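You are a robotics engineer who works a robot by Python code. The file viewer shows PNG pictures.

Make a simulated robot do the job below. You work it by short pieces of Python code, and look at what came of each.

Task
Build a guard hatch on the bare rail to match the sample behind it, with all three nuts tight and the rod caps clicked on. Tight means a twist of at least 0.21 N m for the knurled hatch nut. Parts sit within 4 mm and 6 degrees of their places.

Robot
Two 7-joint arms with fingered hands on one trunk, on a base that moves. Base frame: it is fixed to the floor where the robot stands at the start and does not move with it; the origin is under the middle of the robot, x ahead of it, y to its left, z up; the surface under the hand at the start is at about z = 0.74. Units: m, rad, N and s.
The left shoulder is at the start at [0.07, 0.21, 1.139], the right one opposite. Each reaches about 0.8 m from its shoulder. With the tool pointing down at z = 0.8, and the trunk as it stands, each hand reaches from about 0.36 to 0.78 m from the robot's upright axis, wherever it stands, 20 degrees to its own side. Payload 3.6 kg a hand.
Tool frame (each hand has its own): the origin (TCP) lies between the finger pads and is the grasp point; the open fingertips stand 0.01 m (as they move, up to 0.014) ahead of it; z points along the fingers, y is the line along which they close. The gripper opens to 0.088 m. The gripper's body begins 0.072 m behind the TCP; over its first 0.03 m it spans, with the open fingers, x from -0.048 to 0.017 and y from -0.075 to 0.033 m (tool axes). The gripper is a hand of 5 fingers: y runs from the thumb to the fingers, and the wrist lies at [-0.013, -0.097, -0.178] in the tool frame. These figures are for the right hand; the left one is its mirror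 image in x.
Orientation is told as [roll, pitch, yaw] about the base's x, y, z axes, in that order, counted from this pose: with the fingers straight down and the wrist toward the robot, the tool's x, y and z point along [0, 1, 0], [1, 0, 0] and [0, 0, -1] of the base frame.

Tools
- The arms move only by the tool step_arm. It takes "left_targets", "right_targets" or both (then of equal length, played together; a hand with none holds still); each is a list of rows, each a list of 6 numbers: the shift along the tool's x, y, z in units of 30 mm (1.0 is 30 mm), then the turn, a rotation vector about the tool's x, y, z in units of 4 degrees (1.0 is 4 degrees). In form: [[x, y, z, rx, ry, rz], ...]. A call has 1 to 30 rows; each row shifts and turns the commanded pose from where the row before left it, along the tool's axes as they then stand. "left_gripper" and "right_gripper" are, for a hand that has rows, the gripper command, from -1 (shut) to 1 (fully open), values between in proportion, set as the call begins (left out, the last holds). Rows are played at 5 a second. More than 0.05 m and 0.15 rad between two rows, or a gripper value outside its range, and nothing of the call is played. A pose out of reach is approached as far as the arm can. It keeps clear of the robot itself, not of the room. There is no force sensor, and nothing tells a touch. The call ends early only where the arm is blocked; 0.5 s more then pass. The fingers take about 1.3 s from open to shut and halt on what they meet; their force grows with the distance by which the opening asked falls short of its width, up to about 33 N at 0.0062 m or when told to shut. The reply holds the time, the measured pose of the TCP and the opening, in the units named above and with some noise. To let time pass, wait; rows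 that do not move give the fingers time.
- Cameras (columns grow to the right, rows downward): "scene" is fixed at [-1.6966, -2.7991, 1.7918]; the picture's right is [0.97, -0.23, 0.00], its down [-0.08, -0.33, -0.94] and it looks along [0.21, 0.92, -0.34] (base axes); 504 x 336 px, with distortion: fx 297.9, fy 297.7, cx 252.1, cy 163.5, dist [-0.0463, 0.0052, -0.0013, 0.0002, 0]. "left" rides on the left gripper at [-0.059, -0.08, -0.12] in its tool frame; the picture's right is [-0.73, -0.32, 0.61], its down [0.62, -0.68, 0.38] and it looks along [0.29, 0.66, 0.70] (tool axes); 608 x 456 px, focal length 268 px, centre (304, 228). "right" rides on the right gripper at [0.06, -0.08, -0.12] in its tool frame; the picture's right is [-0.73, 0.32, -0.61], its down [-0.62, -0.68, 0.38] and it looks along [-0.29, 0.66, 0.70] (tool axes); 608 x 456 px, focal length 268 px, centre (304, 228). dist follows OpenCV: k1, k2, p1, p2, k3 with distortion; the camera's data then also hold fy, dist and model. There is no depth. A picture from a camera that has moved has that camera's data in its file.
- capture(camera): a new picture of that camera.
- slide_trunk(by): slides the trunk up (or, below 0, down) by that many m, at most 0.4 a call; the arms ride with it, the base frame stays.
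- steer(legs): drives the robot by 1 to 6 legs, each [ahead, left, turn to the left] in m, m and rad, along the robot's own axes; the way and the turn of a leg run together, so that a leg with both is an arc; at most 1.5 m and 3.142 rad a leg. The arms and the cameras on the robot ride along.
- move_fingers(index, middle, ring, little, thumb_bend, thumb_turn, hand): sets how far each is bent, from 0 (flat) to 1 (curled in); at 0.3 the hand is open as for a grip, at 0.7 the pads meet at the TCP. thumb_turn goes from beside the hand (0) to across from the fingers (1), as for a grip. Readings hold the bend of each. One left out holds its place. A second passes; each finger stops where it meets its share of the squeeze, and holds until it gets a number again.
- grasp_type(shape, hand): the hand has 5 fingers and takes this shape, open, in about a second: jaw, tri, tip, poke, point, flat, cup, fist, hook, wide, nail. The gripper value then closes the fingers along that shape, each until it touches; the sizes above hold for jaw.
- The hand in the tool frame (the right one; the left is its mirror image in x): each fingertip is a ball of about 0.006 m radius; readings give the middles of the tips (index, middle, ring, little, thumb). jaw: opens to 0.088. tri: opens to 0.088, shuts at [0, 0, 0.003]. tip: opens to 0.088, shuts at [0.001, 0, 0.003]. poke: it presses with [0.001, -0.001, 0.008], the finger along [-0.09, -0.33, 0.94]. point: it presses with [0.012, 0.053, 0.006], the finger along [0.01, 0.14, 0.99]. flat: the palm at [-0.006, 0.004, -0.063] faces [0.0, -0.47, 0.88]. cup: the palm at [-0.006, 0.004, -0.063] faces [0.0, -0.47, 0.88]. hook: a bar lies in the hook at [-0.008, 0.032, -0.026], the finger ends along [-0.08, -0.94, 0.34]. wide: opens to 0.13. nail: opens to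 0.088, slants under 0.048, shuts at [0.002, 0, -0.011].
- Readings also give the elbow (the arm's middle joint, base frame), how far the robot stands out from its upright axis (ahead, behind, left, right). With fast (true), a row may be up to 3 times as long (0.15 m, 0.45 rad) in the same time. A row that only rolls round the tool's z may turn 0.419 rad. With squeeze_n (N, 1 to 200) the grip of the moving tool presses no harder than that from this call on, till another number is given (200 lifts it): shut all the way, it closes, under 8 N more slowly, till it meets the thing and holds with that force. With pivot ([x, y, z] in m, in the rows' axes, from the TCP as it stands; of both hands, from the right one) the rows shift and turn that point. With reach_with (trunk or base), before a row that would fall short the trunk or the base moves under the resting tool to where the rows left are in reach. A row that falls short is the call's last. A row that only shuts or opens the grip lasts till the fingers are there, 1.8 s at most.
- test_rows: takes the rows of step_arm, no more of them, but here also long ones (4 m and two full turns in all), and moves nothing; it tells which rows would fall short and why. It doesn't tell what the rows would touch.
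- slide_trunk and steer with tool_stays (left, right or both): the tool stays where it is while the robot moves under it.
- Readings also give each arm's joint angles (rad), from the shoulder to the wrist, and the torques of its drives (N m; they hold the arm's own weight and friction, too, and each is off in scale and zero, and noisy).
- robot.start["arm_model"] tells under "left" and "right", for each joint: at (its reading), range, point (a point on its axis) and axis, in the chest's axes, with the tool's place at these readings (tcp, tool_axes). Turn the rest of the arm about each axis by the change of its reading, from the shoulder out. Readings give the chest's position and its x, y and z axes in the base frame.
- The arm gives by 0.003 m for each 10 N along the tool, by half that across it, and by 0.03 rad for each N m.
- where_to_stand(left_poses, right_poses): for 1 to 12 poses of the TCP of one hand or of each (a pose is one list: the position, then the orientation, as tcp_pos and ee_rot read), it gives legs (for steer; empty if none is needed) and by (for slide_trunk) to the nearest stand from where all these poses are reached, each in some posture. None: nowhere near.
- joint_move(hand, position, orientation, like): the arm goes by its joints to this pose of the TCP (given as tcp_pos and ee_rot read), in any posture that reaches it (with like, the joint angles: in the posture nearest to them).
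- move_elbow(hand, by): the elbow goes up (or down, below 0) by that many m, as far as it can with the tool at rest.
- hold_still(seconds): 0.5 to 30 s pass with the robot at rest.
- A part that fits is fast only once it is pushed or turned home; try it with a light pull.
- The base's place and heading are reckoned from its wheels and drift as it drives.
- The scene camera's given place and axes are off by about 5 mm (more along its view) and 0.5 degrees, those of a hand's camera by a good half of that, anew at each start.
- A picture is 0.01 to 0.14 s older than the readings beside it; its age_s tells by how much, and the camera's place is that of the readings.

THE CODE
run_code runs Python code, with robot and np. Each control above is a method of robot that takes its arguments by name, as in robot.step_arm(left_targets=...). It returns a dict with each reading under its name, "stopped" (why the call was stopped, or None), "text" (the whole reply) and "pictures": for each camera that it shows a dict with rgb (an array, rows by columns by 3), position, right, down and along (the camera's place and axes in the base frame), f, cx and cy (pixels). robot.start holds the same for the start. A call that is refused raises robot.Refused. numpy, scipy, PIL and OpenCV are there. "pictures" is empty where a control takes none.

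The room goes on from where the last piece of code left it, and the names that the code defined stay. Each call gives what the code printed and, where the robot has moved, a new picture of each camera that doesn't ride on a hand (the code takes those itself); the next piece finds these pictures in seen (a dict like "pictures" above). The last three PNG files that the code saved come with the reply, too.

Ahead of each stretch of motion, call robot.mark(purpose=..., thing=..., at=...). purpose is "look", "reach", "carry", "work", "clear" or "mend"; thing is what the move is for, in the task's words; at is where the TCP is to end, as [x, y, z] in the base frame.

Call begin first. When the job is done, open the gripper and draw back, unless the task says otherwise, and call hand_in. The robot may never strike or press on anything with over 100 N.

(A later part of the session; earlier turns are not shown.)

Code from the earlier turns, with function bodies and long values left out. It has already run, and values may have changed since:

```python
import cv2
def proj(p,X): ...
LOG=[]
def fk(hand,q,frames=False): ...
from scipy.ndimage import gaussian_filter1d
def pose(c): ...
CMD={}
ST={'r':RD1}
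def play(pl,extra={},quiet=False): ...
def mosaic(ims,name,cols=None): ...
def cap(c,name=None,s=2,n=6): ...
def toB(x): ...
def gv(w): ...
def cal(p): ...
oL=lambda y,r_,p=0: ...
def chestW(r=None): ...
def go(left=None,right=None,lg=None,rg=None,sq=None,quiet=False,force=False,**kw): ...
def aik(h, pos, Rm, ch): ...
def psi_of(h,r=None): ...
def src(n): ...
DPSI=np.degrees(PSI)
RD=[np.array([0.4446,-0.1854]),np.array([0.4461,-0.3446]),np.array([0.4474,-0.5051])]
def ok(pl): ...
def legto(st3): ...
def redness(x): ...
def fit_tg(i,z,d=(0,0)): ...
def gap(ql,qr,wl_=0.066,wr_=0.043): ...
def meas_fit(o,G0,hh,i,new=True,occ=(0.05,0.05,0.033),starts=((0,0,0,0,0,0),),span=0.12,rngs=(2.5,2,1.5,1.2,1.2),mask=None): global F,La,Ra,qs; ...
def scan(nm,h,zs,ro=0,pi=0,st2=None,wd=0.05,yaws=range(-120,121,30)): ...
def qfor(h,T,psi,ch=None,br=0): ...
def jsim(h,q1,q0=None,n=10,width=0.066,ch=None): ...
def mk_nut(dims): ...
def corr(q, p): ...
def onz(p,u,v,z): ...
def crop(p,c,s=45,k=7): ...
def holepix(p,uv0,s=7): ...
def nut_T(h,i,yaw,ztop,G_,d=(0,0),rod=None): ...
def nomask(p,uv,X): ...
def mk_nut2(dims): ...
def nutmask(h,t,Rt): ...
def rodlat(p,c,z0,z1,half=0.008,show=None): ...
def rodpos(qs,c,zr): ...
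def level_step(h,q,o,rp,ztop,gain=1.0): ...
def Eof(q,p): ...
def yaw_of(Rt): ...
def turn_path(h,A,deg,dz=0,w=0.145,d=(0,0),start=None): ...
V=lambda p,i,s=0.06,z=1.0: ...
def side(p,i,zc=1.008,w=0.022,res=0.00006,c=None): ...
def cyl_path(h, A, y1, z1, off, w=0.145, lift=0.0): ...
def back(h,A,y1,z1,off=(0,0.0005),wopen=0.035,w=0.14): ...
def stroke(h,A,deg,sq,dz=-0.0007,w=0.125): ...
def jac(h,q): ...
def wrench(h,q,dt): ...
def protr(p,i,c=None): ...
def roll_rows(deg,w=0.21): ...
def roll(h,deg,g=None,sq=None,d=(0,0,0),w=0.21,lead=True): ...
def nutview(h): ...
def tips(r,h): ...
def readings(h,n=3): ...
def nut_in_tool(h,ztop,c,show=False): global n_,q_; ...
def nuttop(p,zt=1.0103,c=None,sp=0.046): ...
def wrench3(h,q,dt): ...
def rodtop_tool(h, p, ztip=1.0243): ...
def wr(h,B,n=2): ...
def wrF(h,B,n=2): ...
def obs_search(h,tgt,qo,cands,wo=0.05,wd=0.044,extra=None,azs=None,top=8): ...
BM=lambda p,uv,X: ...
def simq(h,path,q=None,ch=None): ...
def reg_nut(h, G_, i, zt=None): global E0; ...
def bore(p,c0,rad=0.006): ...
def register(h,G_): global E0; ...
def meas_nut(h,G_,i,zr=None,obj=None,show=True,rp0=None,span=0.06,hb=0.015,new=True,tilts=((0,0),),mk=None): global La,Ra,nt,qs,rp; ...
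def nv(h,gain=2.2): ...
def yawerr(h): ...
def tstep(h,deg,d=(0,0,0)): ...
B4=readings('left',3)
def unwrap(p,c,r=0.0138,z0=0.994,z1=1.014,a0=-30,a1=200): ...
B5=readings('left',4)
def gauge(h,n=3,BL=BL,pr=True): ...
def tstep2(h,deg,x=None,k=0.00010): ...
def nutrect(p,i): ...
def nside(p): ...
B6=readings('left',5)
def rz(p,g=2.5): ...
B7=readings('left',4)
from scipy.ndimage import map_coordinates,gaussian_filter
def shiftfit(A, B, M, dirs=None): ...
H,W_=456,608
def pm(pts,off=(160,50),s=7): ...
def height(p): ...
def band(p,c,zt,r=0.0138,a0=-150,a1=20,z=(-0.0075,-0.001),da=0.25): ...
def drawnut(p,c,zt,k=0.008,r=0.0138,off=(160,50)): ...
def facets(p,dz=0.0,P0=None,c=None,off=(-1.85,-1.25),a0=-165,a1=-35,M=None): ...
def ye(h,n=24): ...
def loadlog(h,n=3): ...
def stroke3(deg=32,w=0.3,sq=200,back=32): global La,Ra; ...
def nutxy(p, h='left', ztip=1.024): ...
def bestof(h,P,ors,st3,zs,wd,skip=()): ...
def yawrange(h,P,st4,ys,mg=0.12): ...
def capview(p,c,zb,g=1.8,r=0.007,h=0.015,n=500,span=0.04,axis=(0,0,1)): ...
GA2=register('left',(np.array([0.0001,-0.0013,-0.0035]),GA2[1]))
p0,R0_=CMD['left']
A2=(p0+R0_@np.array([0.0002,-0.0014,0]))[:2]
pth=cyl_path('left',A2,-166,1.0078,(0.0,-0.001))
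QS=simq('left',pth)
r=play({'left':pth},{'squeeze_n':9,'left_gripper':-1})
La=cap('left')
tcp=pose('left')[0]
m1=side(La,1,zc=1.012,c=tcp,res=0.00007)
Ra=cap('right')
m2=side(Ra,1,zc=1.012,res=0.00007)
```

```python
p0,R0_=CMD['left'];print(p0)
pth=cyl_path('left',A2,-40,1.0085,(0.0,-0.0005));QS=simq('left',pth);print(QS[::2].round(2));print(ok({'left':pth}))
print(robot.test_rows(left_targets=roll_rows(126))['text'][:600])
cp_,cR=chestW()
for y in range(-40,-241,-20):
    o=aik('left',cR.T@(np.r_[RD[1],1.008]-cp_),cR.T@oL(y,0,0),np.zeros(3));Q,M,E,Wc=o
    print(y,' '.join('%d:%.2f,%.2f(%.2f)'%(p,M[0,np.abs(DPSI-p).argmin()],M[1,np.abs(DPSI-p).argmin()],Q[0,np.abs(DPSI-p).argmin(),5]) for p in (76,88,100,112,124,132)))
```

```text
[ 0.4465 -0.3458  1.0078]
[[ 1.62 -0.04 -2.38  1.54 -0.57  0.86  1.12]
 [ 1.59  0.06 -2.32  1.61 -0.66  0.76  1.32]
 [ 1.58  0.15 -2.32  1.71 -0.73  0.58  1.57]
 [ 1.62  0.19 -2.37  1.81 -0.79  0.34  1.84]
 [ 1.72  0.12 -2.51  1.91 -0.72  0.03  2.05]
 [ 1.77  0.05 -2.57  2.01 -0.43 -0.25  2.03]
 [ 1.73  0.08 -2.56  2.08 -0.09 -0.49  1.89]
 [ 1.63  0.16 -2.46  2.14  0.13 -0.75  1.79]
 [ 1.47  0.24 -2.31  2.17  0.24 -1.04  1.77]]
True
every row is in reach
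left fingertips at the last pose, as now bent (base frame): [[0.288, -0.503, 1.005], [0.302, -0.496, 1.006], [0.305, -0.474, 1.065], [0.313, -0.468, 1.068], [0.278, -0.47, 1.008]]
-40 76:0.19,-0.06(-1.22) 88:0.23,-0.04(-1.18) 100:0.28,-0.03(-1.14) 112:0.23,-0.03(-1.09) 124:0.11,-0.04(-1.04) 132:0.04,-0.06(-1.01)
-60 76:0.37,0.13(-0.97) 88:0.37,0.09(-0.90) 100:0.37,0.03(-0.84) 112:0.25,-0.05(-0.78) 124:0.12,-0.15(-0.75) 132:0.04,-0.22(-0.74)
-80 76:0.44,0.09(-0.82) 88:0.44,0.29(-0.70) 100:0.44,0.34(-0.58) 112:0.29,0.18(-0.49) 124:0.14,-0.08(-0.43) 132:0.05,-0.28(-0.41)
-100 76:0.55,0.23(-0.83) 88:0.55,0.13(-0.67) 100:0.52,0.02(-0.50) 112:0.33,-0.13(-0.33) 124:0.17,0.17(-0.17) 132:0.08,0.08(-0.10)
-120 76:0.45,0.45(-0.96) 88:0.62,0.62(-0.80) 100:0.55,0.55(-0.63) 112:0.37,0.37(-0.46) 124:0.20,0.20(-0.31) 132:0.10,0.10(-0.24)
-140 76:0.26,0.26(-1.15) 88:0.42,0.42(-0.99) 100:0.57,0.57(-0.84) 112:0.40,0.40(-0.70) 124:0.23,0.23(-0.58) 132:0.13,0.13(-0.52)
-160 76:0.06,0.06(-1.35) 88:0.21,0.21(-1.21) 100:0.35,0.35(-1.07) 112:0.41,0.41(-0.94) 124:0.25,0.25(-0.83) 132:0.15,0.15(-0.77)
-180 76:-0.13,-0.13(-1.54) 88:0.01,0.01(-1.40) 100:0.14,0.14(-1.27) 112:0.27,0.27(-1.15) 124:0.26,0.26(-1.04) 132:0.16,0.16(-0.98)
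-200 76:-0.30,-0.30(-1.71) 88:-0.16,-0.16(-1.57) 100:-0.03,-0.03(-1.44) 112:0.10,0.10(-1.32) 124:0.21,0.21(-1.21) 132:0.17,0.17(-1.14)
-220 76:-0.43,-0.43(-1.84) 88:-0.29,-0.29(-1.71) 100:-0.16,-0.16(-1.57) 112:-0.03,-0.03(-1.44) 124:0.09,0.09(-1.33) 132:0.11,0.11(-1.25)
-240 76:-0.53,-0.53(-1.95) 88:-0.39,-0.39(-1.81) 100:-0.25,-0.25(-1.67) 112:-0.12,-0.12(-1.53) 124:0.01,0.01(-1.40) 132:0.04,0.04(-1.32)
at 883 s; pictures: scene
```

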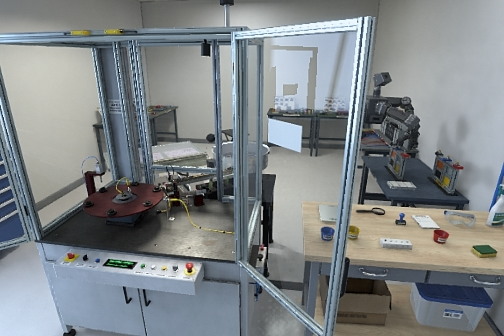

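```python
pth=cyl_path('left',A2,-40,1.0090,(0.0,-0.0005));pth=[pth[0]]+pth
r=play({'left':pth},{'left_gripper':gv(0.039)});print(psi_of('left'))
Ra=cap('right',n=12);La=cap('left');tcp=pose('left')[0];R2s=[Ra]
mosaic([side(Ra,1,zc=1.012,res=0.00007),side(La,1,zc=1.012,c=tcp,res=0.00007)],'m.png')
for ps0 in (72,80,88):
    q0,m=qfor('left',CMD['left'],ps0);QS=simq('left',turn_path('left',CMD['left'][0],-125,w=0.2),q0);print(ps0,round(m,2),QS[:,5].round(2),QS[-1].round(2))
```

```text
left [ 0.4463 -0.346   1.0105]  err mm [-1.5 -0.1  1.5] deg [ 0.16  0.39 -0.29] w 0.0397 q [ 1.39  0.27 -2.24  2.18  0.25 -1.12  1.74] tq [ 9.5  0.6  3.4  1.3 -0.2 -0.2 -0.1]
t 887.7 stopped None chest [ 0.1302 -0.3159  1.4028]
(0, 104, 0.3)
72 0.18 [-1.23 -1.14 -0.97 -0.81 -0.65 -0.49 -0.32 -0.38 -0.61 -0.81 -0.97 -1.11 -1.18] [ 1.27  0.19 -1.9   1.54  1.97 -1.18 -1.69]
80 0.21 [-1.21 -1.12 -0.94 -0.77 -0.6  -0.41 -0.14  0.23  0.35  0.46  0.58  0.71  0.79] [ 1.7  -0.13 -2.51  1.54 -0.32  0.79  0.96]
88 0.24 [-1.18 -1.09 -0.91 -0.73 -0.55 -0.35 -0.08  0.19  0.34  0.45  0.58  0.72  0.79] [ 1.7  -0.13 -2.51  1.54 -0.33  0.79  0.96]
at 888 s; pictures: scene, m.png
```

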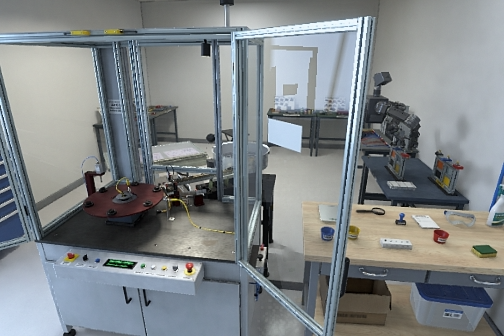

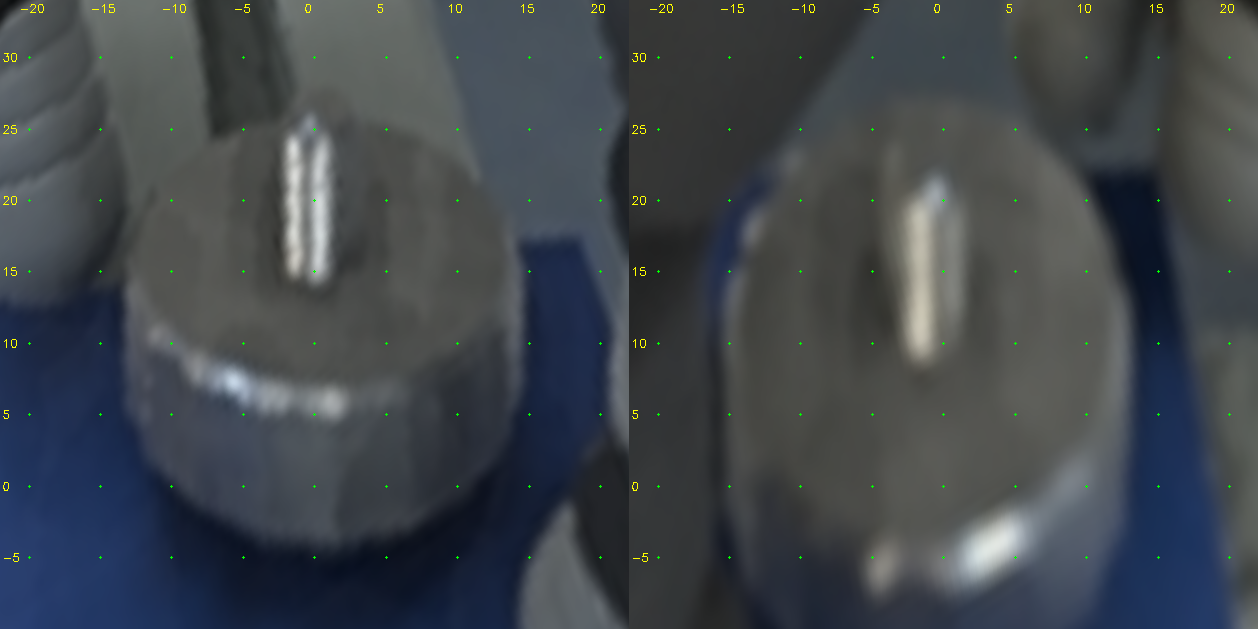

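```python
qr=np.array(ST['r']['right_joint angles'])
pth=turn_path('left',CMD['left'][0],-145,w=0.2);QS=simq('left',pth);print([gap(q,qr,0.036,0.01)[0] for q in QS[::2]],QS[-1].round(2));print(robot.test_rows(left_targets=roll_rows(-145))['text'][:200])
robot.mark(purpose='work',thing='knurled hatch nut on the middle rod',at=toB(np.r_[RD[1],1.008]))
def cycle(deg=145,d=(0,0,-0.0004)):
    r=roll('left',-deg,g=-1,sq=9,d=d);print('    ',tips(r,'left'),'yawerr %.2f'%yawerr('left'))
    if r['stopped']: return False
    r=roll('left',deg,g=gv(0.037));R2s.append(cap('right',n=10));return not r['stopped']
okk=cycle(d=(-0.0007,0.0006,-0.0004))
for k in range(3):
    if okk: okk=cycle()
La=cap('left');tcp=pose('left')[0]
mosaic([side(R2s[0],1,zc=1.012,res=0.00007),side(R2s[-1],1,zc=1.012,res=0.00007),side(La,1,zc=1.012,c=tcp,res=0.00007)],'m.png')
```

```text
[0.087, 0.087, 0.081, 0.07, 0.052, 0.064, 0.066, 0.057] [ 1.6  -0.13 -2.38  1.45 -0.64  1.04  0.93]
every row is in reach
left fingertips at the last pose, as now bent (base frame): [[0.27, -0.47, 1.008], [0.264, -0.483, 1.008], [0.285, -0.509, 1.058], [0.282, -0.518, 1.063], [0.313, -0.499, 1.009]]
left [ 0.4444 -0.3429  1.0103]  err mm [-2.7  2.4  1.7] deg [ 0.19  0.51 -0.1 ] w 0.0198 q [ 1.54 -0.05 -2.26  1.48 -0.8   1.11  1.02] tq [12.  -0.9  5.7 -1.3  0.6 -1.2 -0.3]
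t 891.9 stopped None chest [ 0.1311 -0.3143  1.4023]
     fingers x -0.4 thumb x -1.0  y 15.1 16.4 -17.8 yawerr -0.10
left [ 0.4453 -0.3446  1.0122]  err mm [-1.8  0.7  3.6] deg [ 0.15 -0.01 -0.02] w 0.0364 q [ 1.39  0.28 -2.23  2.19  0.25 -1.14  1.73] tq [ 9.5  0.6  3.5  1.  -0.2 -0.2 -0.1]
t 896.5 stopped None chest [ 0.1305 -0.3159  1.3989]
left [ 0.4439 -0.3427  1.0092]  err mm [-3.3  2.5  1. ] deg [ 0.36  0.2  -0.43] w 0.0178 q [ 1.53 -0.05 -2.26  1.48 -0.82  1.11  1.03] tq [11.9 -0.2  4.8 -1.5  0.4 -0.7 -0.3]
t 900.5 stopped None chest [ 0.1304 -0.3147  1.4032]
     fingers x -0.3 thumb x 0.9  y 14.3 15.3 -19.1 yawerr -0.43
left [ 0.4441 -0.3456  1.0093]  err mm [-3.  -0.3  1.1] deg [ 0.17  0.07 -0.21] w 0.0375 q [ 1.39  0.28 -2.23  2.19  0.25 -1.14  1.72] tq [ 9.5  0.5  3.6  1.3 -0.1 -0.2 -0.1]
t 905.0 stopped None chest [ 0.1303 -0.315   1.3992]
left [ 0.4452 -0.3422  1.0088]  err mm [-2.  3.  1.] deg [ 0.32  0.33 -0.35] w 0.0207 q [ 1.54 -0.05 -2.26  1.48 -0.8   1.12  1.03] tq [12.7 -0.5  5.4 -1.6  0.6 -1.  -0.2]
t 909.5 stopped None chest [ 0.1302 -0.315   1.3977]
     fingers x 0.4 thumb x -0.2  y 14.6 16.0 -18.1 yawerr -0.35
left [ 0.4453 -0.3459  1.0096]  err mm [-1.9 -0.6  1.8] deg [ 0.08  0.05 -0.36] w 0.0369 q [ 1.39  0.28 -2.24  2.19  0.24 -1.13  1.73] tq [ 9.5  0.5  3.4  1.4 -0.2 -0.2 -0.1]
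t 914.1 stopped None chest [ 0.1303 -0.3148  1.4027]
left [ 0.4439 -0.3427  1.009 ]  err mm [-3.2  2.6  1.6] deg [0.46 0.31 0.01] w 0.0209 q [ 1.54 -0.05 -2.27  1.48 -0.8   1.1   1.03] tq [12.7 -0.1  5.5 -1.4  0.6 -0.9 -0.2]
t 918.5 stopped None chest [ 0.1298 -0.3153  1.4004]
     fingers x -0.3 thumb x -1.8  y 14.7 16.1 -18.4 yawerr 0.01
left [ 0.4448 -0.3452  1.0081]  err mm [-2.3  0.1  0.7] deg [ 0.15  0.22 -0.08] w 0.0387 q [ 1.38  0.29 -2.22  2.19  0.25 -1.14  1.72] tq [ 9.2  0.4  3.4  1.1 -0.2 -0.2 -0. ]
t 923.1 stopped None chest [ 0.1296 -0.3161  1.3989]
at 923 s; pictures: scene, m.png
```

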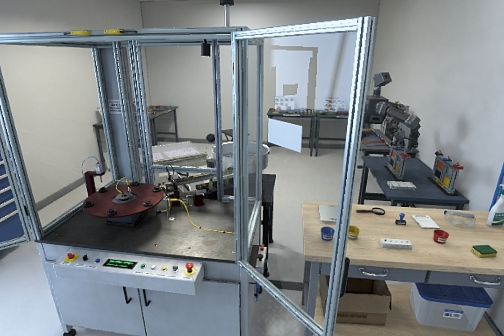

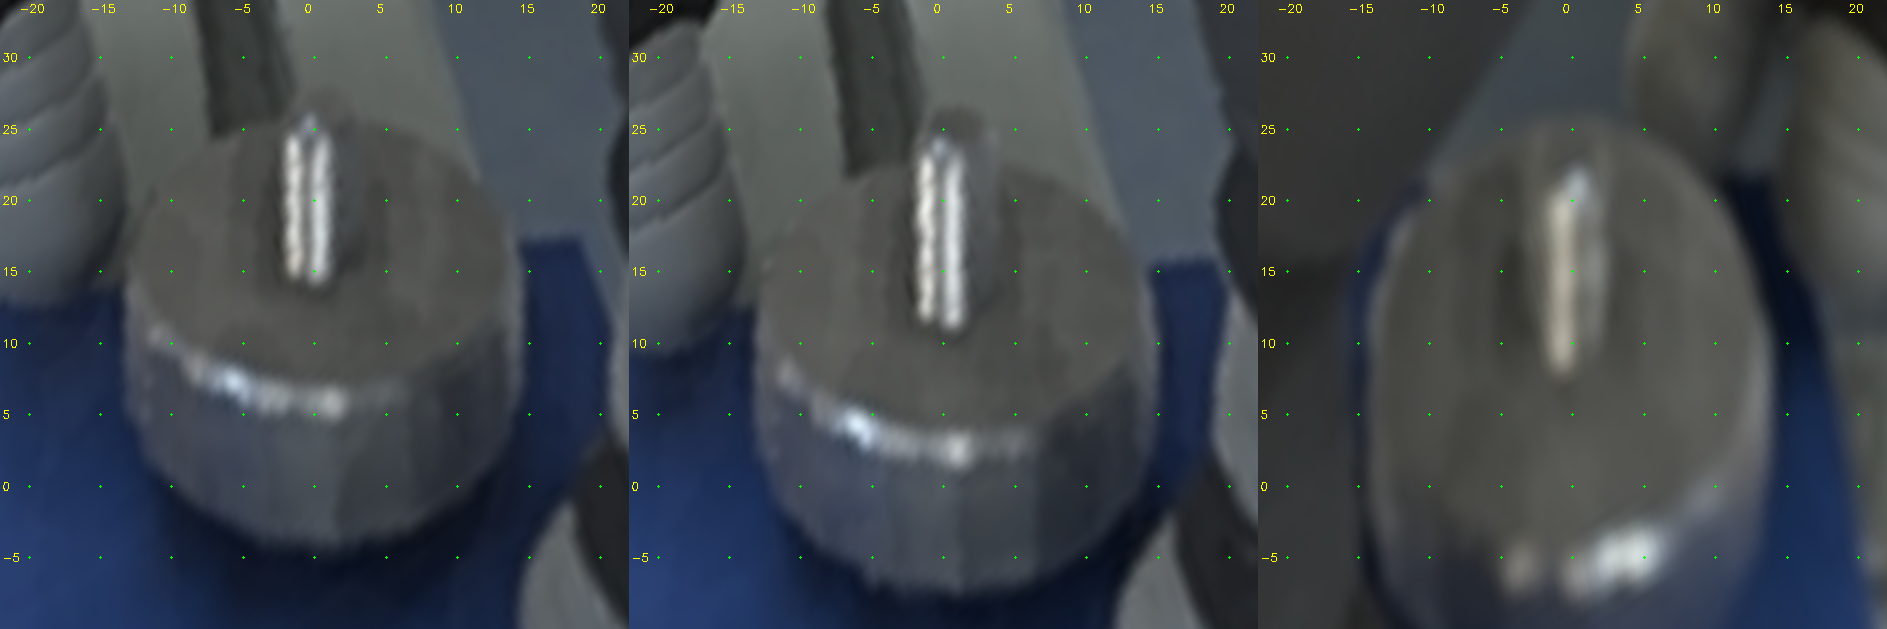

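```python
P2=cal(R2s[-1]);c2=np.array([0.4471,-0.3446])
uvc=proj(P2,np.r_[c2,0.9953]);print(uvc)
Ms2=np.zeros((H,W_),bool);Ms2[25:145,55:150]=True;Ms2[108:145,130:222]=True   # blue pull: loop and front edge
Ms2[:75,135:]=False
def rodlen(p):
    a=np.arange(-0.003,0.0035,0.0001);z=np.arange(1.004,1.032,0.00005);d=np.r_[c2-p['position'][:2],0];d/=np.linalg.norm(d);rt=np.array([d[1],-d[0],0])
    X=np.r_[c2,0]+a[None,:,None]*rt+z[:,None,None]*np.array([0,0,1]);uv=proj(p,X).astype(np.float32);im=cv2.remap(np.asarray(p['rgb']).astype(np.float32),uv[...,0],uv[...,1],cv2.INTER_CUBIC).mean(2).mean(1)
    k=(z>1.0085);im=gaussian_filter1d(im,3);g=np.gradient(im);lo=z[k&(z<1.018)][g[k&(z<1.018)].argmax()];hi=z[z>1.02][g[z>1.02].argmin()];return lo,hi
def facets2(p,zt,off=(0,0),a0=-150,a1=-55):
    s=shiftfit(P2['rgb'],p['rgb'],Ms2)
    A=np.radians(np.arange(a0,a1,0.2));Z=zt+np.arange(0.001,-0.011,-0.00012);r=0.0138
    Pt=np.stack([c2[0]+r*np.cos(A)[None]+0*Z[:,None],c2[1]+r*np.sin(A)[None]+0*Z[:,None],Z[:,None]+0*A[None]],-1);uv=(proj(P2,Pt)+np.array(off)+s).astype(np.float32)
    im=cv2.remap(np.asarray(p['rgb']).astype(np.float32),uv[...,0],uv[...,1],cv2.INTER_CUBIC)
    pr=im[32:75].mean(0);g=np.linalg.norm(np.gradient(gaussian_filter(pr,(4,0)),axis=0),axis=1)**2;w=np.hanning(len(A))
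    z=(g*w*np.exp(1j*16*A)).sum()/(g*w).sum();ph=np.degrees(np.angle(z))/16%22.5
    o=np.clip((im-25)*4.5,0,255).astype(np.uint8).copy()
    for k in range(-9,0):
        xx=int((ph+22.5*k-a0)/0.2);cv2.line(o,(xx,88),(xx,99),(0,255,0),1)
    lo,hi=rodlen(cal(p));cv2.putText(o,'%d %.1f'%(p['id'],ph),(5,14),0,0.5,(255,0,0),1);print(p['id'],'shift',s.round(2),'phase %.1f conf %.2f'%(ph,abs(z)),'rod shows %.2f'%((hi-lo)*1e3));return o,ph
mosaic([facets2(p,1.0134+0.0004*(4-k))[0] for k,p in enumerate(R2s)],'m.png',cols=1)
for i in (449,450,451,454,487,502):
    c2_=c2;c2=np.array(RD[2])+[-0.001,0];lo,hi=rodlen(cal(LOG[i]));c2=c2_;print(i,round((hi-lo)*1e3,2))
```

```text
[181.1138  94.5041]
542 shift [0.26 0.07] phase 18.6 conf 0.73 rod shows 9.70
544 shift [ 0.07 -0.11] phase 18.8 conf 0.75 rod shows 11.90
545 shift [ 0.01 -0.04] phase 18.8 conf 0.69 rod shows 9.85
546 shift [ 0.14 -0.21] phase 18.4 conf 0.72 rod shows 12.30
547 shift [0. 0.] phase 15.8 conf 0.73 rod shows 12.85
449 13.8
450 14.1
451 14.45
454 14.6
487 13.8
502 13.6
at 923 s; pictures: m.png
```

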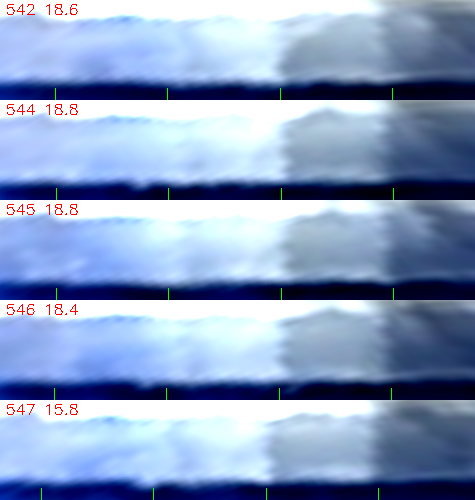

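```python
robot.mark(purpose='work',thing='knurled hatch nut on the middle rod',at=toB(np.r_[RD[1],1.007]))
okk=True
for k in range(4):
    if okk: okk=cycle()
La=cap('left');tcp=pose('left')[0]
def h2(p,ref=None):
    ref=ref or P2;s0=shiftfit(ref['rgb'],p['rgb'],Ms2);s1=shiftfit(ref['rgb'],p['rgb'],Mn2);return (s1-s0)@dz2/(dz2@dz2)
A_=np.radians(np.arange(-150,-60,3.));Mn2=np.zeros((H,W_),np.uint8)
for zz in np.arange(0.9995,1.0065,0.0003):
    for uv in proj(P2,np.c_[c2[0]+0.0138*np.cos(A_),c2[1]+0.0138*np.sin(A_),zz+0*A_]): Mn2[int(round(uv[1])),int(round(uv[0]))]=1
Mn2=cv2.dilate(Mn2,np.ones((2,2),np.uint8))>0;dz2=proj(P2,np.r_[c2+[0,-0.0138],1.004])-proj(P2,np.r_[c2+[0,-0.0138],1.003])
print([round(h2(p),2) for p in R2s])
f=[facets2(p,1.0134-0.0004*k)[0] for k,p in enumerate(R2s[4:])]
mosaic([side(R2s[-1],1,zc=1.012,res=0.00007),side(La,1,zc=1.012,c=tcp,res=0.00007),np.vstack(f)],'m.png')
```

```text
left [ 0.4456 -0.3431  1.0107]  err mm [-1.5  2.1  3.7] deg [0.32 0.16 0.04] w 0.0222 q [ 1.54 -0.05 -2.26  1.48 -0.82  1.11  1.04] tq [11.6 -0.5  4.8 -0.4  0.7 -0.4 -0.2]
t 927.3 stopped None chest [ 0.1307 -0.3159  1.4006]
     fingers x -0.2 thumb x 0.5  y 16.0 16.3 -17.4 yawerr 0.04
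left [ 0.4451 -0.3453  1.0084]  err mm [-2.1  0.   1.4] deg [ 0.17  0.15 -0.13] w 0.0376 q [ 1.37  0.29 -2.23  2.18  0.24 -1.14  1.71] tq [ 9.2  0.4  3.5  1.1 -0.1 -0.2 -0. ]
t 931.9 stopped None chest [ 0.1305 -0.3158  1.4011]
left [ 0.4456 -0.343   1.0081]  err mm [-1.6  2.3  1.5] deg [ 0.23  0.54 -0.27] w 0.0199 q [ 1.52 -0.04 -2.25  1.47 -0.83  1.13  1.03] tq [12.3 -0.8  5.3 -1.2  0.5 -0.9 -0.3]
t 936.5 stopped None chest [ 0.131  -0.3142  1.402 ]
     fingers x 0.1 thumb x -0.4  y 15.3 16.5 -17.9 yawerr -0.27
left [ 0.4459 -0.3457  1.007 ]  err mm [-1.3 -0.4  0.4] deg [ 0.2   0.47 -0.3 ] w 0.0358 q [ 1.37  0.29 -2.23  2.18  0.24 -1.13  1.71] tq [ 9.4  0.3  3.5  1.3 -0.2 -0.2 -0.1]
t 941.2 stopped None chest [ 0.1293 -0.3162  1.4018]
left [ 0.4444 -0.3405  1.0075]  err mm [-2.7  4.7  1.3] deg [0.32 0.49 0.03] w 0.0184 q [ 1.53 -0.05 -2.26  1.48 -0.81  1.11  1.03] tq [11.9 -1.2  5.7 -1.2  0.7 -1.1 -0.2]
t 945.3 stopped None chest [ 0.1314 -0.3155  1.4018]
     fingers x -0.8 thumb x -1.7  y 13.4 14.8 -17.7 yawerr 0.03
left [ 0.4447 -0.3455  1.0078]  err mm [-2.4 -0.3  1.6] deg [ 0.14  0.22 -0.38] w 0.0368 q [ 1.38  0.28 -2.24  2.18  0.24 -1.13  1.72] tq [ 9.2  0.4  3.6  1.2 -0.1 -0.2 -0.1]
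t 949.9 stopped None chest [ 0.1314 -0.3155  1.4014]
left [ 0.4433 -0.3422  1.0075]  err mm [-3.8  3.1  1.7] deg [ 0.15  0.6  -0.17] w 0.0209 q [ 1.54 -0.05 -2.26  1.48 -0.8   1.11  1.03] tq [12.9  0.6  5.2 -1.4  0.4 -0.4 -0.2]
t 953.9 stopped None chest [ 0.1299 -0.3147  1.398 ]
     fingers x 0.2 thumb x 0.9  y 15.0 15.0 -18.5 yawerr -0.17
left [ 0.4455 -0.3443  1.0085]  err mm [-1.6  1.   2.7] deg [0.16 0.11 0.01] w 0.0368 q [ 1.38  0.28 -2.23  2.19  0.24 -1.14  1.72] tq [10.1  0.3  3.6  1.3 -0.1  0.  -0.1]
t 958.8 stopped None chest [ 0.1301 -0.3158  1.3995]
[np.float64(1.35), np.float64(1.01), np.float64(0.69), np.float64(0.32), np.float64(0.0), np.float64(-0.31), np.float64(-0.72), np.float64(-1.05), np.float64(-1.38)]
547 shift [0. 0.] phase 15.8 conf 0.73 rod shows 12.85
549 shift [ 0.14 -0.05] phase 0.6 conf 0.53 rod shows 11.55
550 shift [ 0.08 -0.19] phase 18.9 conf 0.63 rod shows 13.65
551 shift [-0.04 -0.08] phase 18.9 conf 0.70 rod shows 13.85
552 shift [-0.13  0.2 ] phase 0.8 conf 0.35 rod shows 14.30
at 959 s; pictures: scene, m.png
```

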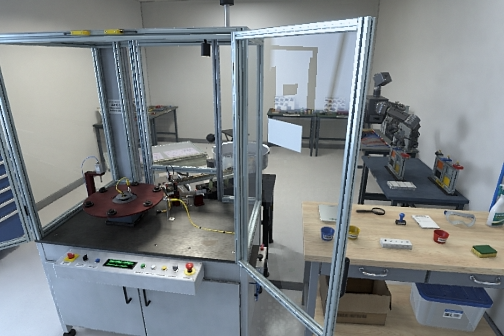

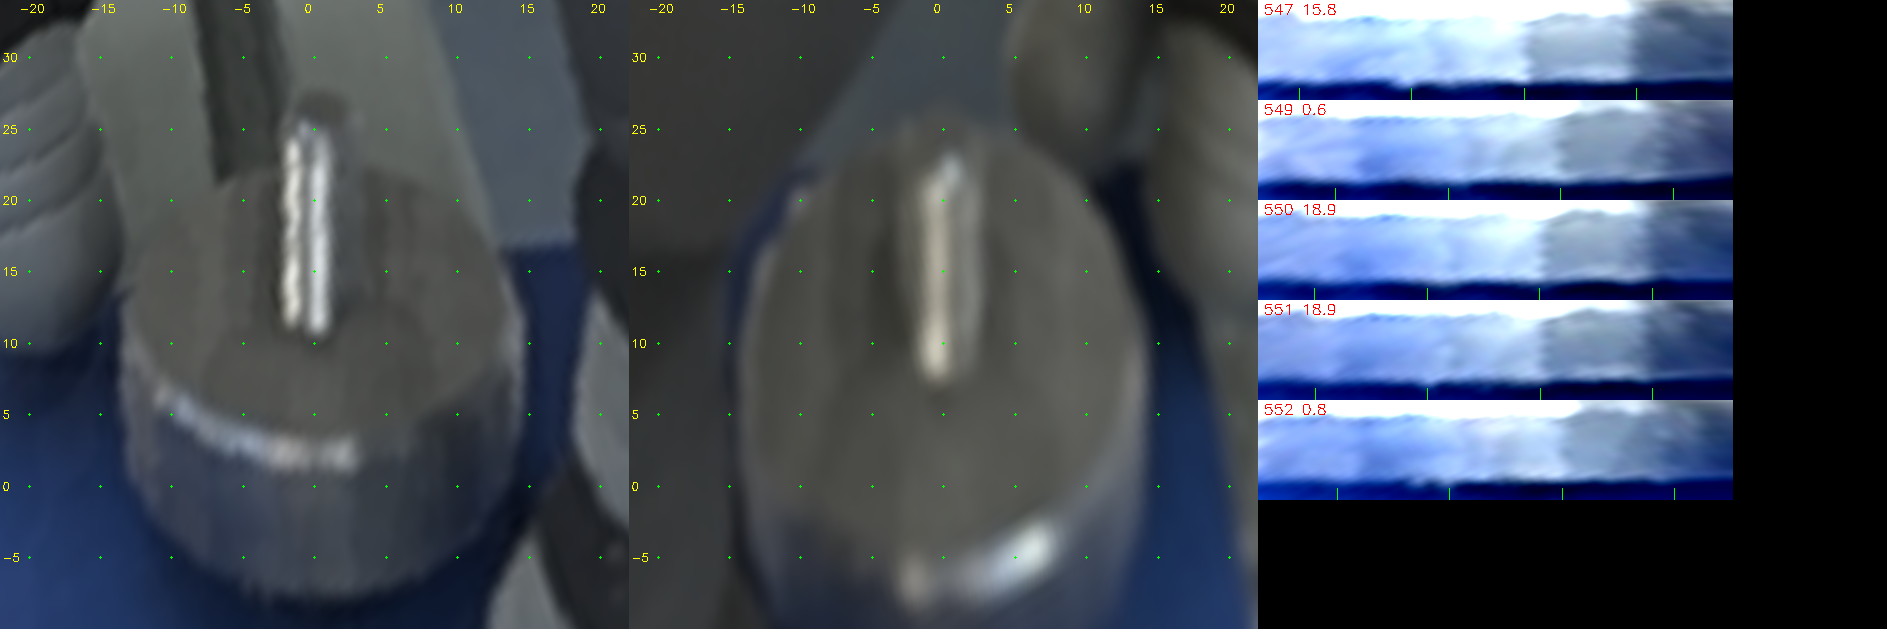

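```python
robot.mark(purpose='work',thing='knurled hatch nut on the middle rod',at=toB(np.r_[RD[1],1.006]))
hs=[h2(R2s[-1])]
for k in range(4):
    if not cycle(d=(0,0,-0.0003)): break
    hs.append(h2(R2s[-1]));print('>>>> heights',np.round(hs,2))
    if hs[-2]-hs[-1]<0.27: break
La=cap('left');tcp=pose('left')[0]
f=[facets2(p,1.0134+h2(p)/1e3)[0] for p in R2s[-4:]]
mosaic([side(R2s[-1],1,zc=1.012,res=0.00007),side(La,1,zc=1.012,c=tcp,res=0.00007),np.vstack(f)],'m.png')
```

```text
left [ 0.4438 -0.3431  1.0073]  err mm [-3.4  2.2  1.8] deg [ 0.45  0.42 -0.14] w 0.0199 q [ 1.53 -0.04 -2.25  1.48 -0.82  1.12  1.04] tq [11.8 -1.   5.1 -1.3  0.5 -1.  -0.3]
t 963.2 stopped None chest [ 0.1304 -0.315   1.3988]
     fingers x -0.2 thumb x 0.3  y 14.0 16.2 -18.3 yawerr -0.14
left [ 0.446  -0.3456  1.0074]  err mm [-1.1 -0.3  1.9] deg [ 0.02  0.39 -0.32] w 0.0365 q [ 1.37  0.29 -2.23  2.18  0.24 -1.12  1.72] tq [ 9.2  0.5  3.4  1.7 -0.2 -0.2 -0.1]
t 967.7 stopped None chest [ 0.1309 -0.3153  1.4011]
>>>> heights [-1.38 -1.93]
left [ 0.4444 -0.3428  1.007 ]  err mm [-2.7  2.5  1.8] deg [ 0.31  0.61 -0.25] w 0.0193 q [ 1.53 -0.04 -2.25  1.48 -0.82  1.12  1.03] tq [11.5 -0.3  4.5 -1.   0.4 -0.5 -0.3]
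t 972.1 stopped None chest [ 0.1296 -0.3163  1.3986]
     fingers x -0.2 thumb x 3.2  y 14.7 15.3 -18.4 yawerr -0.25
left [ 0.4442 -0.3449  1.0067]  err mm [-3.   0.4  1.5] deg [ 0.17  0.16 -0.13] w 0.037 q [ 1.36  0.29 -2.22  2.18  0.24 -1.14  1.71] tq [ 9.3  0.5  3.7  1.1 -0.2  0.  -0.1]
t 977.1 stopped None chest [ 0.1301 -0.3144  1.4005]
>>>> heights [-1.38 -1.93 -2.22]
left [ 0.443  -0.347   1.0072]  err mm [-4.2 -1.8  2.3] deg [-0.09  0.4  -0.  ] w 0.0193 q [ 1.5  -0.04 -2.24  1.47 -0.84  1.12  1.04] tq [12.2  3.   1.8 -1.1 -0.3  2.  -0. ]
t 981.1 stopped None chest [ 0.1298 -0.3182  1.4039]
     fingers x 0.8 thumb x 3.6  y 16.0 12.4 -17.2 yawerr -0.00
left [ 0.4452 -0.3462  1.0062]  err mm [-1.9 -1.   1.3] deg [ 0.19  0.15 -0.32] w 0.0362 q [ 1.38  0.28 -2.23  2.18  0.24 -1.13  1.72] tq [ 9.6  0.4  3.5  1.1 -0.2 -0.3 -0.1]
t 985.6 stopped None chest [ 0.13   -0.3153  1.4006]
>>>> heights [-1.38 -1.93 -2.22 -2.18]
552 shift [-0.13  0.2 ] phase 0.9 conf 0.37 rod shows 14.30
554 shift [-0.03 -0.27] phase 17.6 conf 0.66 rod shows 13.05
555 shift [0.   0.03] phase 5.3 conf 0.37 rod shows 15.05
556 shift [ 0.08 -0.18] phase 6.4 conf 0.41 rod shows 14.75
at 986 s; pictures: scene, m.png
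```

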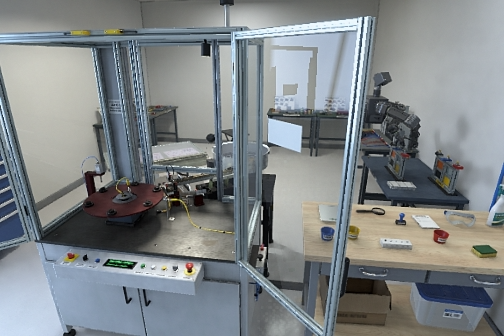

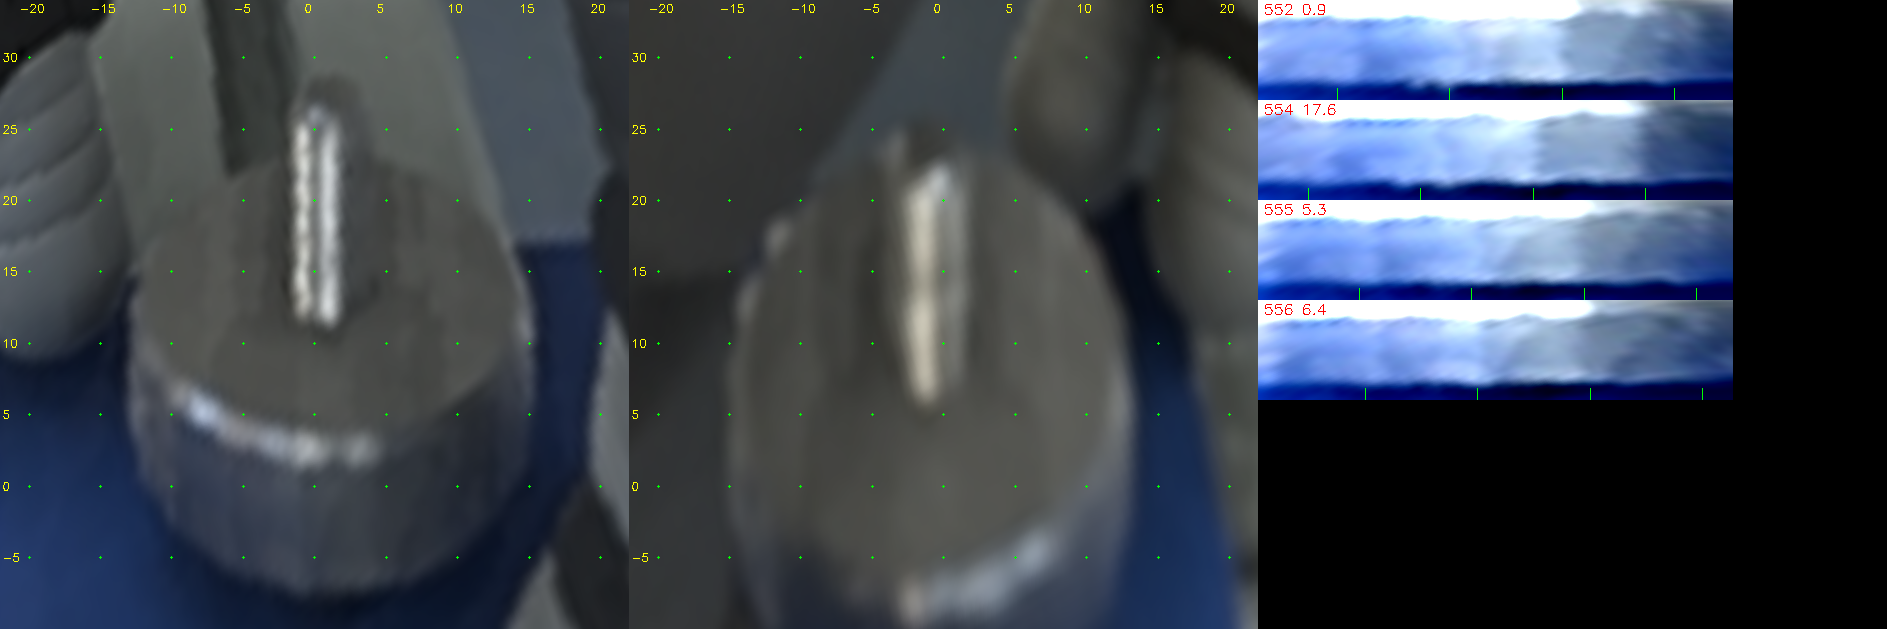

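```python
def rd(h,n):
    rs=[robot.hold_still(seconds=0.5) for i in range(n)];ST['r']=rs[-1];return rs
Bs=[];ys=[]
for i in range(4):
    r=robot.hold_still(seconds=0.5);ST['r']=r;Bs.append(r['left_joint torques']);ys.append(yawerr('left'))
B8=np.mean(Bs,0);q8=np.array(r['left_joint angles']);print(B8.round(2),np.round(ys,2))
data=[([1.06,-0.11,-1.7,1.32,1.74,-1.32,-1.54],B6[0]),([1.02,0.07,-1.68,1.58,1.53,-1.02,-0.95],B4[0]),([1.01,0.15,-1.72,1.74,1.22,-0.85,-0.4],B5[0]),([0.58,0.12,-1.57,1.95,0.08,-1.41,0.95],B7[0]),(q8,B8),
([1.53,-0.04,-2.25,1.48,-0.82,1.12,1.04],[12,-.5,5.2,-1.2,0.53,-0.85,-0.25])]
def axt(q):
    p,Rt,pts,axs=fk('left',np.array(q,float),True);return np.array(axs)@Rt
for q,b in data: print(axt(q)[4:6].round(2).tolist(),np.round(b[4:],2))
A=[];bb=[]
for q,b in data[:5]:
    a=axt(q)
    for j in (4,5): A.append([a[j,0],a[j,1],j==4,j==5]);bb.append(b[j])
M0=np.linalg.lstsq(np.array(A,float),np.array(bb),rcond=None)[0];print(M0,(np.array(A,float)@M0-bb).round(2))
```

```text
[10.04  0.8   3.3   1.32 -0.16 -0.11 -0.09] [-0.37 -0.39 -0.39 -0.39]
[[-0.97, -0.17, -0.18], [-0.03, 0.8, -0.6]] [ 0.47 -0.05 -0.07]
[[-0.69, -0.71, -0.12], [-0.58, 0.65, -0.49]] [ 0.37  0.52 -0.08]
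[[-0.29, -0.95, -0.11], [-0.92, 0.31, -0.23]] [ 0.2   0.78 -0.08]
[[0.8, -0.55, 0.22], [-0.58, -0.65, 0.49]] [-0.15  0.32 -0.09]
[[0.89, -0.15, -0.42], [0.15, -0.79, 0.59]] [-0.16 -0.11 -0.09]
[[-0.78, 0.1, -0.62], [-0.51, -0.69, 0.52]] [ 0.53 -0.85 -0.25]
[-0.4416  0.086   0.1656  0.1133] [ 0.11  0.25  0.04 -0.09  0.01 -0.24 -0.08 -0.01 -0.08  0.09]
at 988 s; pictures: scene
```

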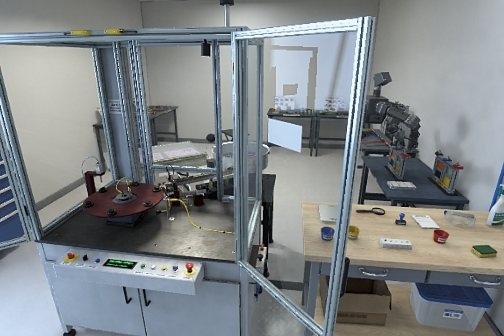

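```python
QS=simq('left',turn_path('left',CMD['left'][0],-45,w=0.1));a0_,a1_=axt(q8),axt(QS[-1])
db=np.zeros(7);db[4]=-0.35*(a1_[4,0]-a0_[4,0]);db[5]=-0.85*(a1_[5,0]-a0_[5,0]);print(db.round(2),QS[-1].round(2))
BL2={'y':[-85,-40],'t':[B8+db,B8]}
robot.mark(purpose='work',thing='knurled hatch nut on the middle rod',at=toB(np.r_[RD[1],1.006]))
p0,R0_=CMD['left'];d=R0_[:,0]*0.0022-R0_[:,1]*0.001
r=play({'left':[(p0+d*t,R0_) for t in(0,1)]});La=cap('left');tcp=pose('left')[0];m0=side(La,1,zc=1.012,c=tcp,res=0.0001)
def tight2(deg,sq,BLx=None,i=1,w=0.21):
    global La,Ra
    y0=yawerr('left');r=roll('left',-deg,g=-1,sq=sq,w=w);x,T=gauge('left',1,BLx or BL2);La=cap('left',n=3);n1=cv2.resize(nv('left',1.5),(440,440))
    r=roll('left',deg,g=gv(0.037));print('yaw err open before/after %.2f %.2f'%(y0,yawerr('left')),tips(r,'left'))
    La=cap('left');tcp=pose('left')[0];ims=[n1,side(La,i,zc=1.012,c=tcp,res=0.0001)]
    if i==1:
        Ra=cap('right',n=12);R2s.append(Ra);print('height %.2f'%h2(Ra));ims.append(np.vstack([facets2(p,1.0112)[0] for p in R2s[-3:]]))
    return ims
mosaic([m0]+tight2(40,20),'m.png')
```

```text
[0.   0.   0.   0.   0.21 0.76 0.  ] [ 1.46  0.38 -2.24  2.03  0.6  -0.44  0.74]
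left [ 0.4456 -0.3445  1.0068]  err mm [-2.2 -1.6  1.9] deg [ 0.12  0.22 -0.41] w 0.0362 q [ 1.38  0.29 -2.24  2.18  0.24 -1.13  1.72] tq [10.4  1.2  3.1  1.6 -0.2 -0.  -0.1]
t 988.2 stopped None chest [ 0.13   -0.315   1.4006]
left [ 0.4469 -0.3434  1.0062]  err mm [-1.  -0.4  1.3] deg [0.06 0.04 0.19] w 0.0192 q [ 1.57  0.29 -2.38  2.08  0.26 -0.46  1.25] tq [10.6 -0.3  4.2  1.5 -0.   1.3 -0.2]
t 990.9 stopped None chest [ 0.1307 -0.3161  1.4023]
yaw -80 Ftool [-2.1  1.1 -1.8] Mz 0.183 dt wrist [-0.05  0.7  -0.06] tips x [-7.   9.1 -3.8] y [ 17.   12.9 -15.6] windup 4.8 yawerr 0.19
left [ 0.4483 -0.344   1.0077]  err mm [ 0.4 -1.1  2.8] deg [ 0.29  0.15 -0.41] w 0.0369 q [ 1.31  0.33 -2.17  2.19  0.24 -1.15  1.63] tq [ 9.2  0.5  3.7  1.7 -0.2 -0.2 -0.1]
t 993.5 stopped None chest [ 0.1305 -0.3154  1.3982]
yaw err open before/after -0.41 -0.41 fingers x 0.4 thumb x -0.3  y 23.3 23.1 -25.1
height -2.25
555 shift [0.   0.03] phase 5.3 conf 0.38 rod shows 15.05
556 shift [ 0.08 -0.18] phase 6.5 conf 0.41 rod shows 14.75
561 shift [0.03 0.12] phase 17.5 conf 0.64 rod shows 14.75
at 993 s; pictures: scene, m.png
```

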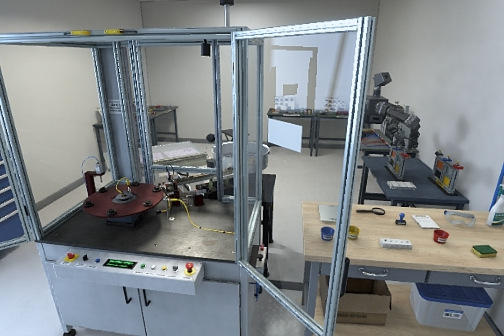

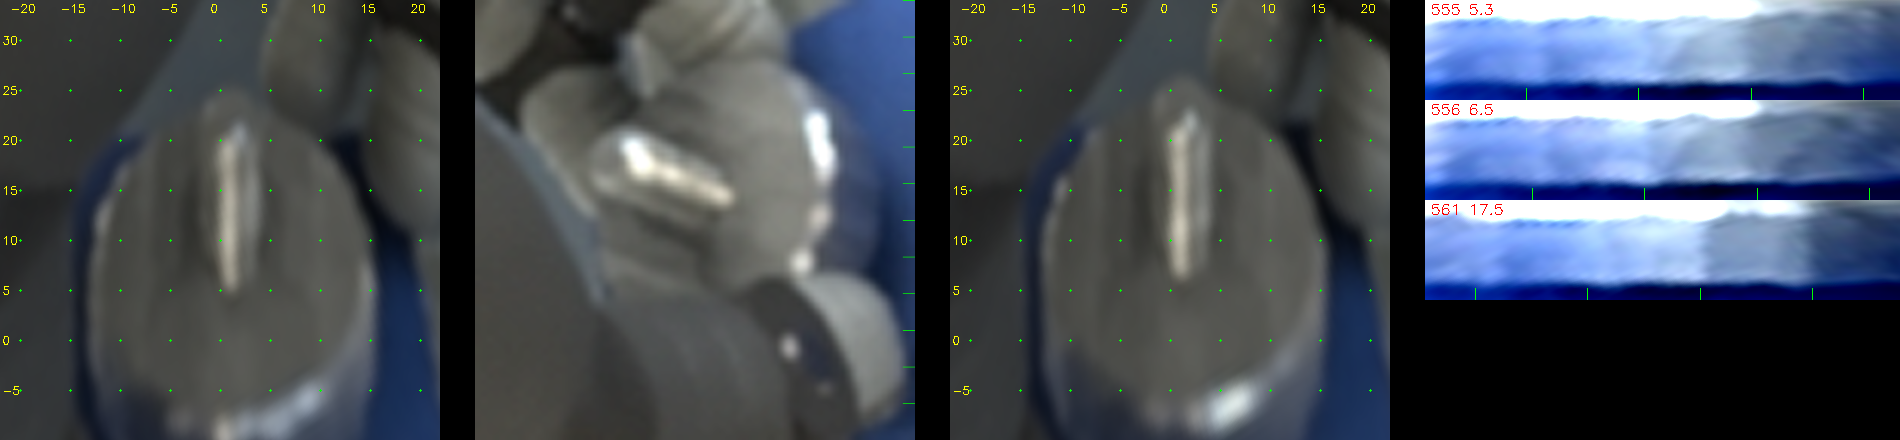

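```python
robot.mark(purpose='work',thing='knurled hatch nut on the middle rod',at=toB(np.r_[RD[1],1.006]))
p0,R0_=CMD['left'];d=R0_[:,0]*0.0015+np.array([0,0,-0.0005])
r=play({'left':[(p0+d*t,R0_) for t in(0,1)]});La=cap('left');tcp=pose('left')[0];m0=side(La,1,zc=1.012,c=tcp,res=0.0001)
mosaic([m0]+tight2(24,200),'m.png')
```

```text
left [ 0.4457 -0.3416  1.0055]  err mm [-3.   0.2  1.1] deg [ 0.22  0.12 -0.31] w 0.0369 q [ 1.32  0.34 -2.17  2.19  0.24 -1.15  1.63] tq [10.   1.7  3.4  1.2 -0.2  0.  -0.1]
t 994.1 stopped None chest [ 0.1306 -0.3154  1.3982]
left [ 0.4499 -0.3394  1.0055]  err mm [1.1 2.4 1.1] deg [0.22 0.09 0.05] w 0.0145 q [ 1.46  0.35 -2.29  2.13  0.25 -0.73  1.38] tq [ 8.6 -0.6  3.8  3.2 -0.2  1.5 -0.1]
t 996.2 stopped None chest [ 0.133  -0.3133  1.4027]
yaw -64 Ftool [-5.   2.2  0.1] Mz 0.221 dt wrist [-0.13  1.22  0.  ] tips x [-8.4 10.1  0.2] y [ 16.6   9.5 -14.7] windup 0.6 yawerr 0.05
left [ 0.4462 -0.3431  1.0052]  err mm [-2.5 -1.3  0.8] deg [ 0.11  0.1  -0.09] w 0.0383 q [ 1.32  0.33 -2.17  2.19  0.24 -1.15  1.64] tq [10.   0.5  3.6  1.7 -0.1 -0.2 -0.1]
t 998.5 stopped None chest [ 0.1306 -0.3158  1.3988]
yaw err open before/after -0.31 -0.09 fingers x -0.2 thumb x -0.3  y 23.8 24.5 -26.0
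height -2.37
556 shift [ 0.08 -0.18] phase 6.5 conf 0.41 rod shows 14.75
561 shift [0.03 0.12] phase 17.5 conf 0.64 rod shows 14.75
565 shift [-0.2  -0.11] phase 13.6 conf 0.66 rod shows 15.15
at 999 s; pictures: scene, m.png
```

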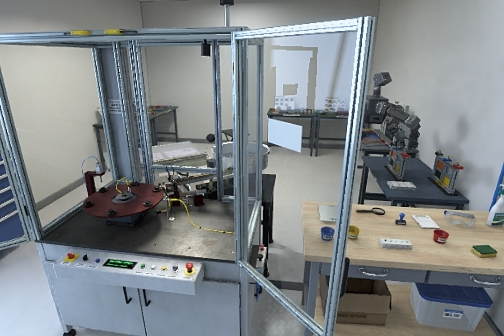

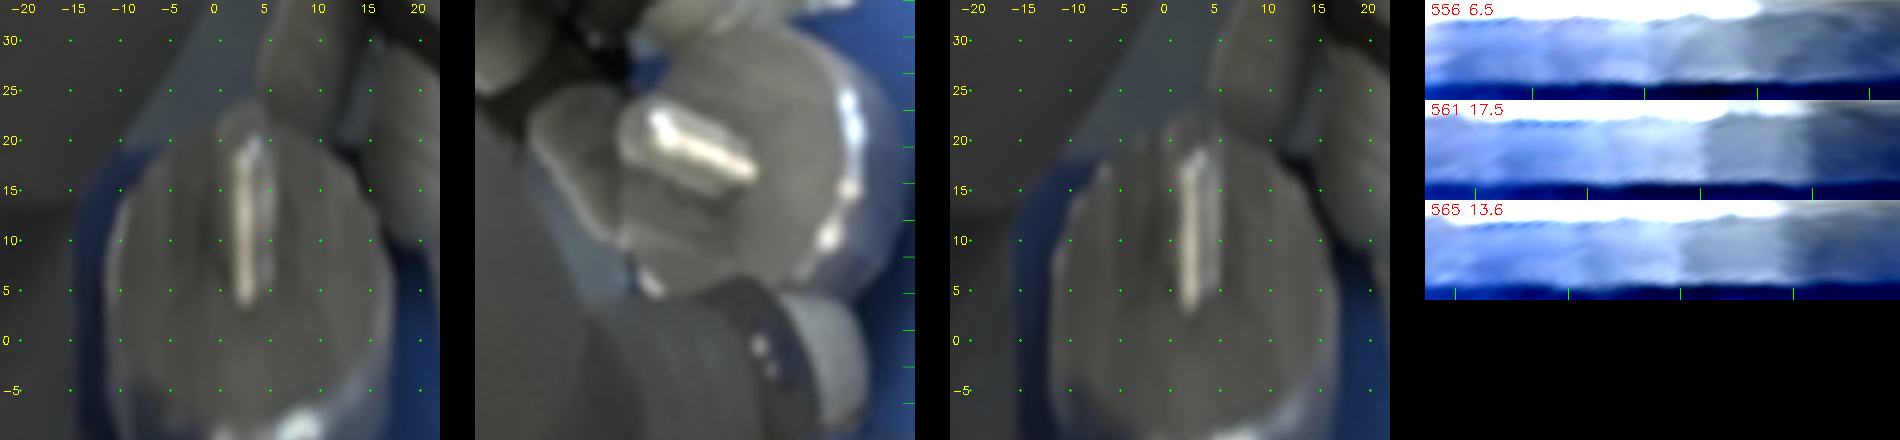

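```python
robot.mark(purpose='work',thing='knurled hatch nut on the middle rod',at=toB(np.r_[RD[1],1.006]))
p0,R0_=CMD['left'];d=-R0_[:,0]*0.0008
r=play({'left':[(p0+d*t,R0_) for t in(0,1)]});La=cap('left');tcp=pose('left')[0];m0=side(La,1,zc=1.012,c=tcp,res=0.0001)
mosaic([m0]+tight2(24,200),'m.png')
```

```text
left [ 0.4459 -0.3435  1.0063]  err mm [-2.4 -1.1  1.9] deg [ 0.22  0.01 -0.13] w 0.0383 q [ 1.32  0.33 -2.17  2.19  0.24 -1.15  1.64] tq [ 9.   0.6  3.6  1.7 -0.1 -0.2 -0.1]
t 999.3 stopped None chest [ 0.1305 -0.3158  1.3988]
left [ 0.4394 -0.3454  1.0066]  err mm [-8.9 -3.   2.2] deg [ 0.21  0.28 -0.34] w 0.0169 q [ 1.46  0.35 -2.28  2.14  0.25 -0.73  1.37] tq [13.1  3.9  3.5 -1.3 -0.4 -1.8 -0.3]
t 1001.3 stopped None chest [ 0.1264 -0.3195  1.4015]
yaw -64 Ftool [10.  -2.8 -3.3] Mz -0.162 dt wrist [-0.31 -2.14 -0.19] tips x [-5.6  3.8 -0.8] y [ 11.8  17.2 -14.6] windup -0.1 yawerr -0.34
left [ 0.4463 -0.3433  1.0072]  err mm [-2.  -0.9  2.8] deg [ 0.23  0.5  -0.19] w 0.0366 q [ 1.3   0.34 -2.16  2.18  0.24 -1.14  1.61] tq [ 9.4  0.6  3.5  1.6 -0.2 -0.1 -0. ]
t 1003.5 stopped None chest [ 0.1311 -0.3154  1.4013]
yaw err open before/after -0.13 -0.19 fingers x 0.3 thumb x 0.2  y 23.7 23.7 -24.9
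height -2.12
561 shift [0.03 0.12] phase 17.5 conf 0.64 rod shows 14.75
565 shift [-0.2  -0.11] phase 13.6 conf 0.66 rod shows 15.15
569 shift [ 0.11 -0.13] phase 13.2 conf 0.74 rod shows 14.75
at 1004 s; pictures: scene, m.png
```

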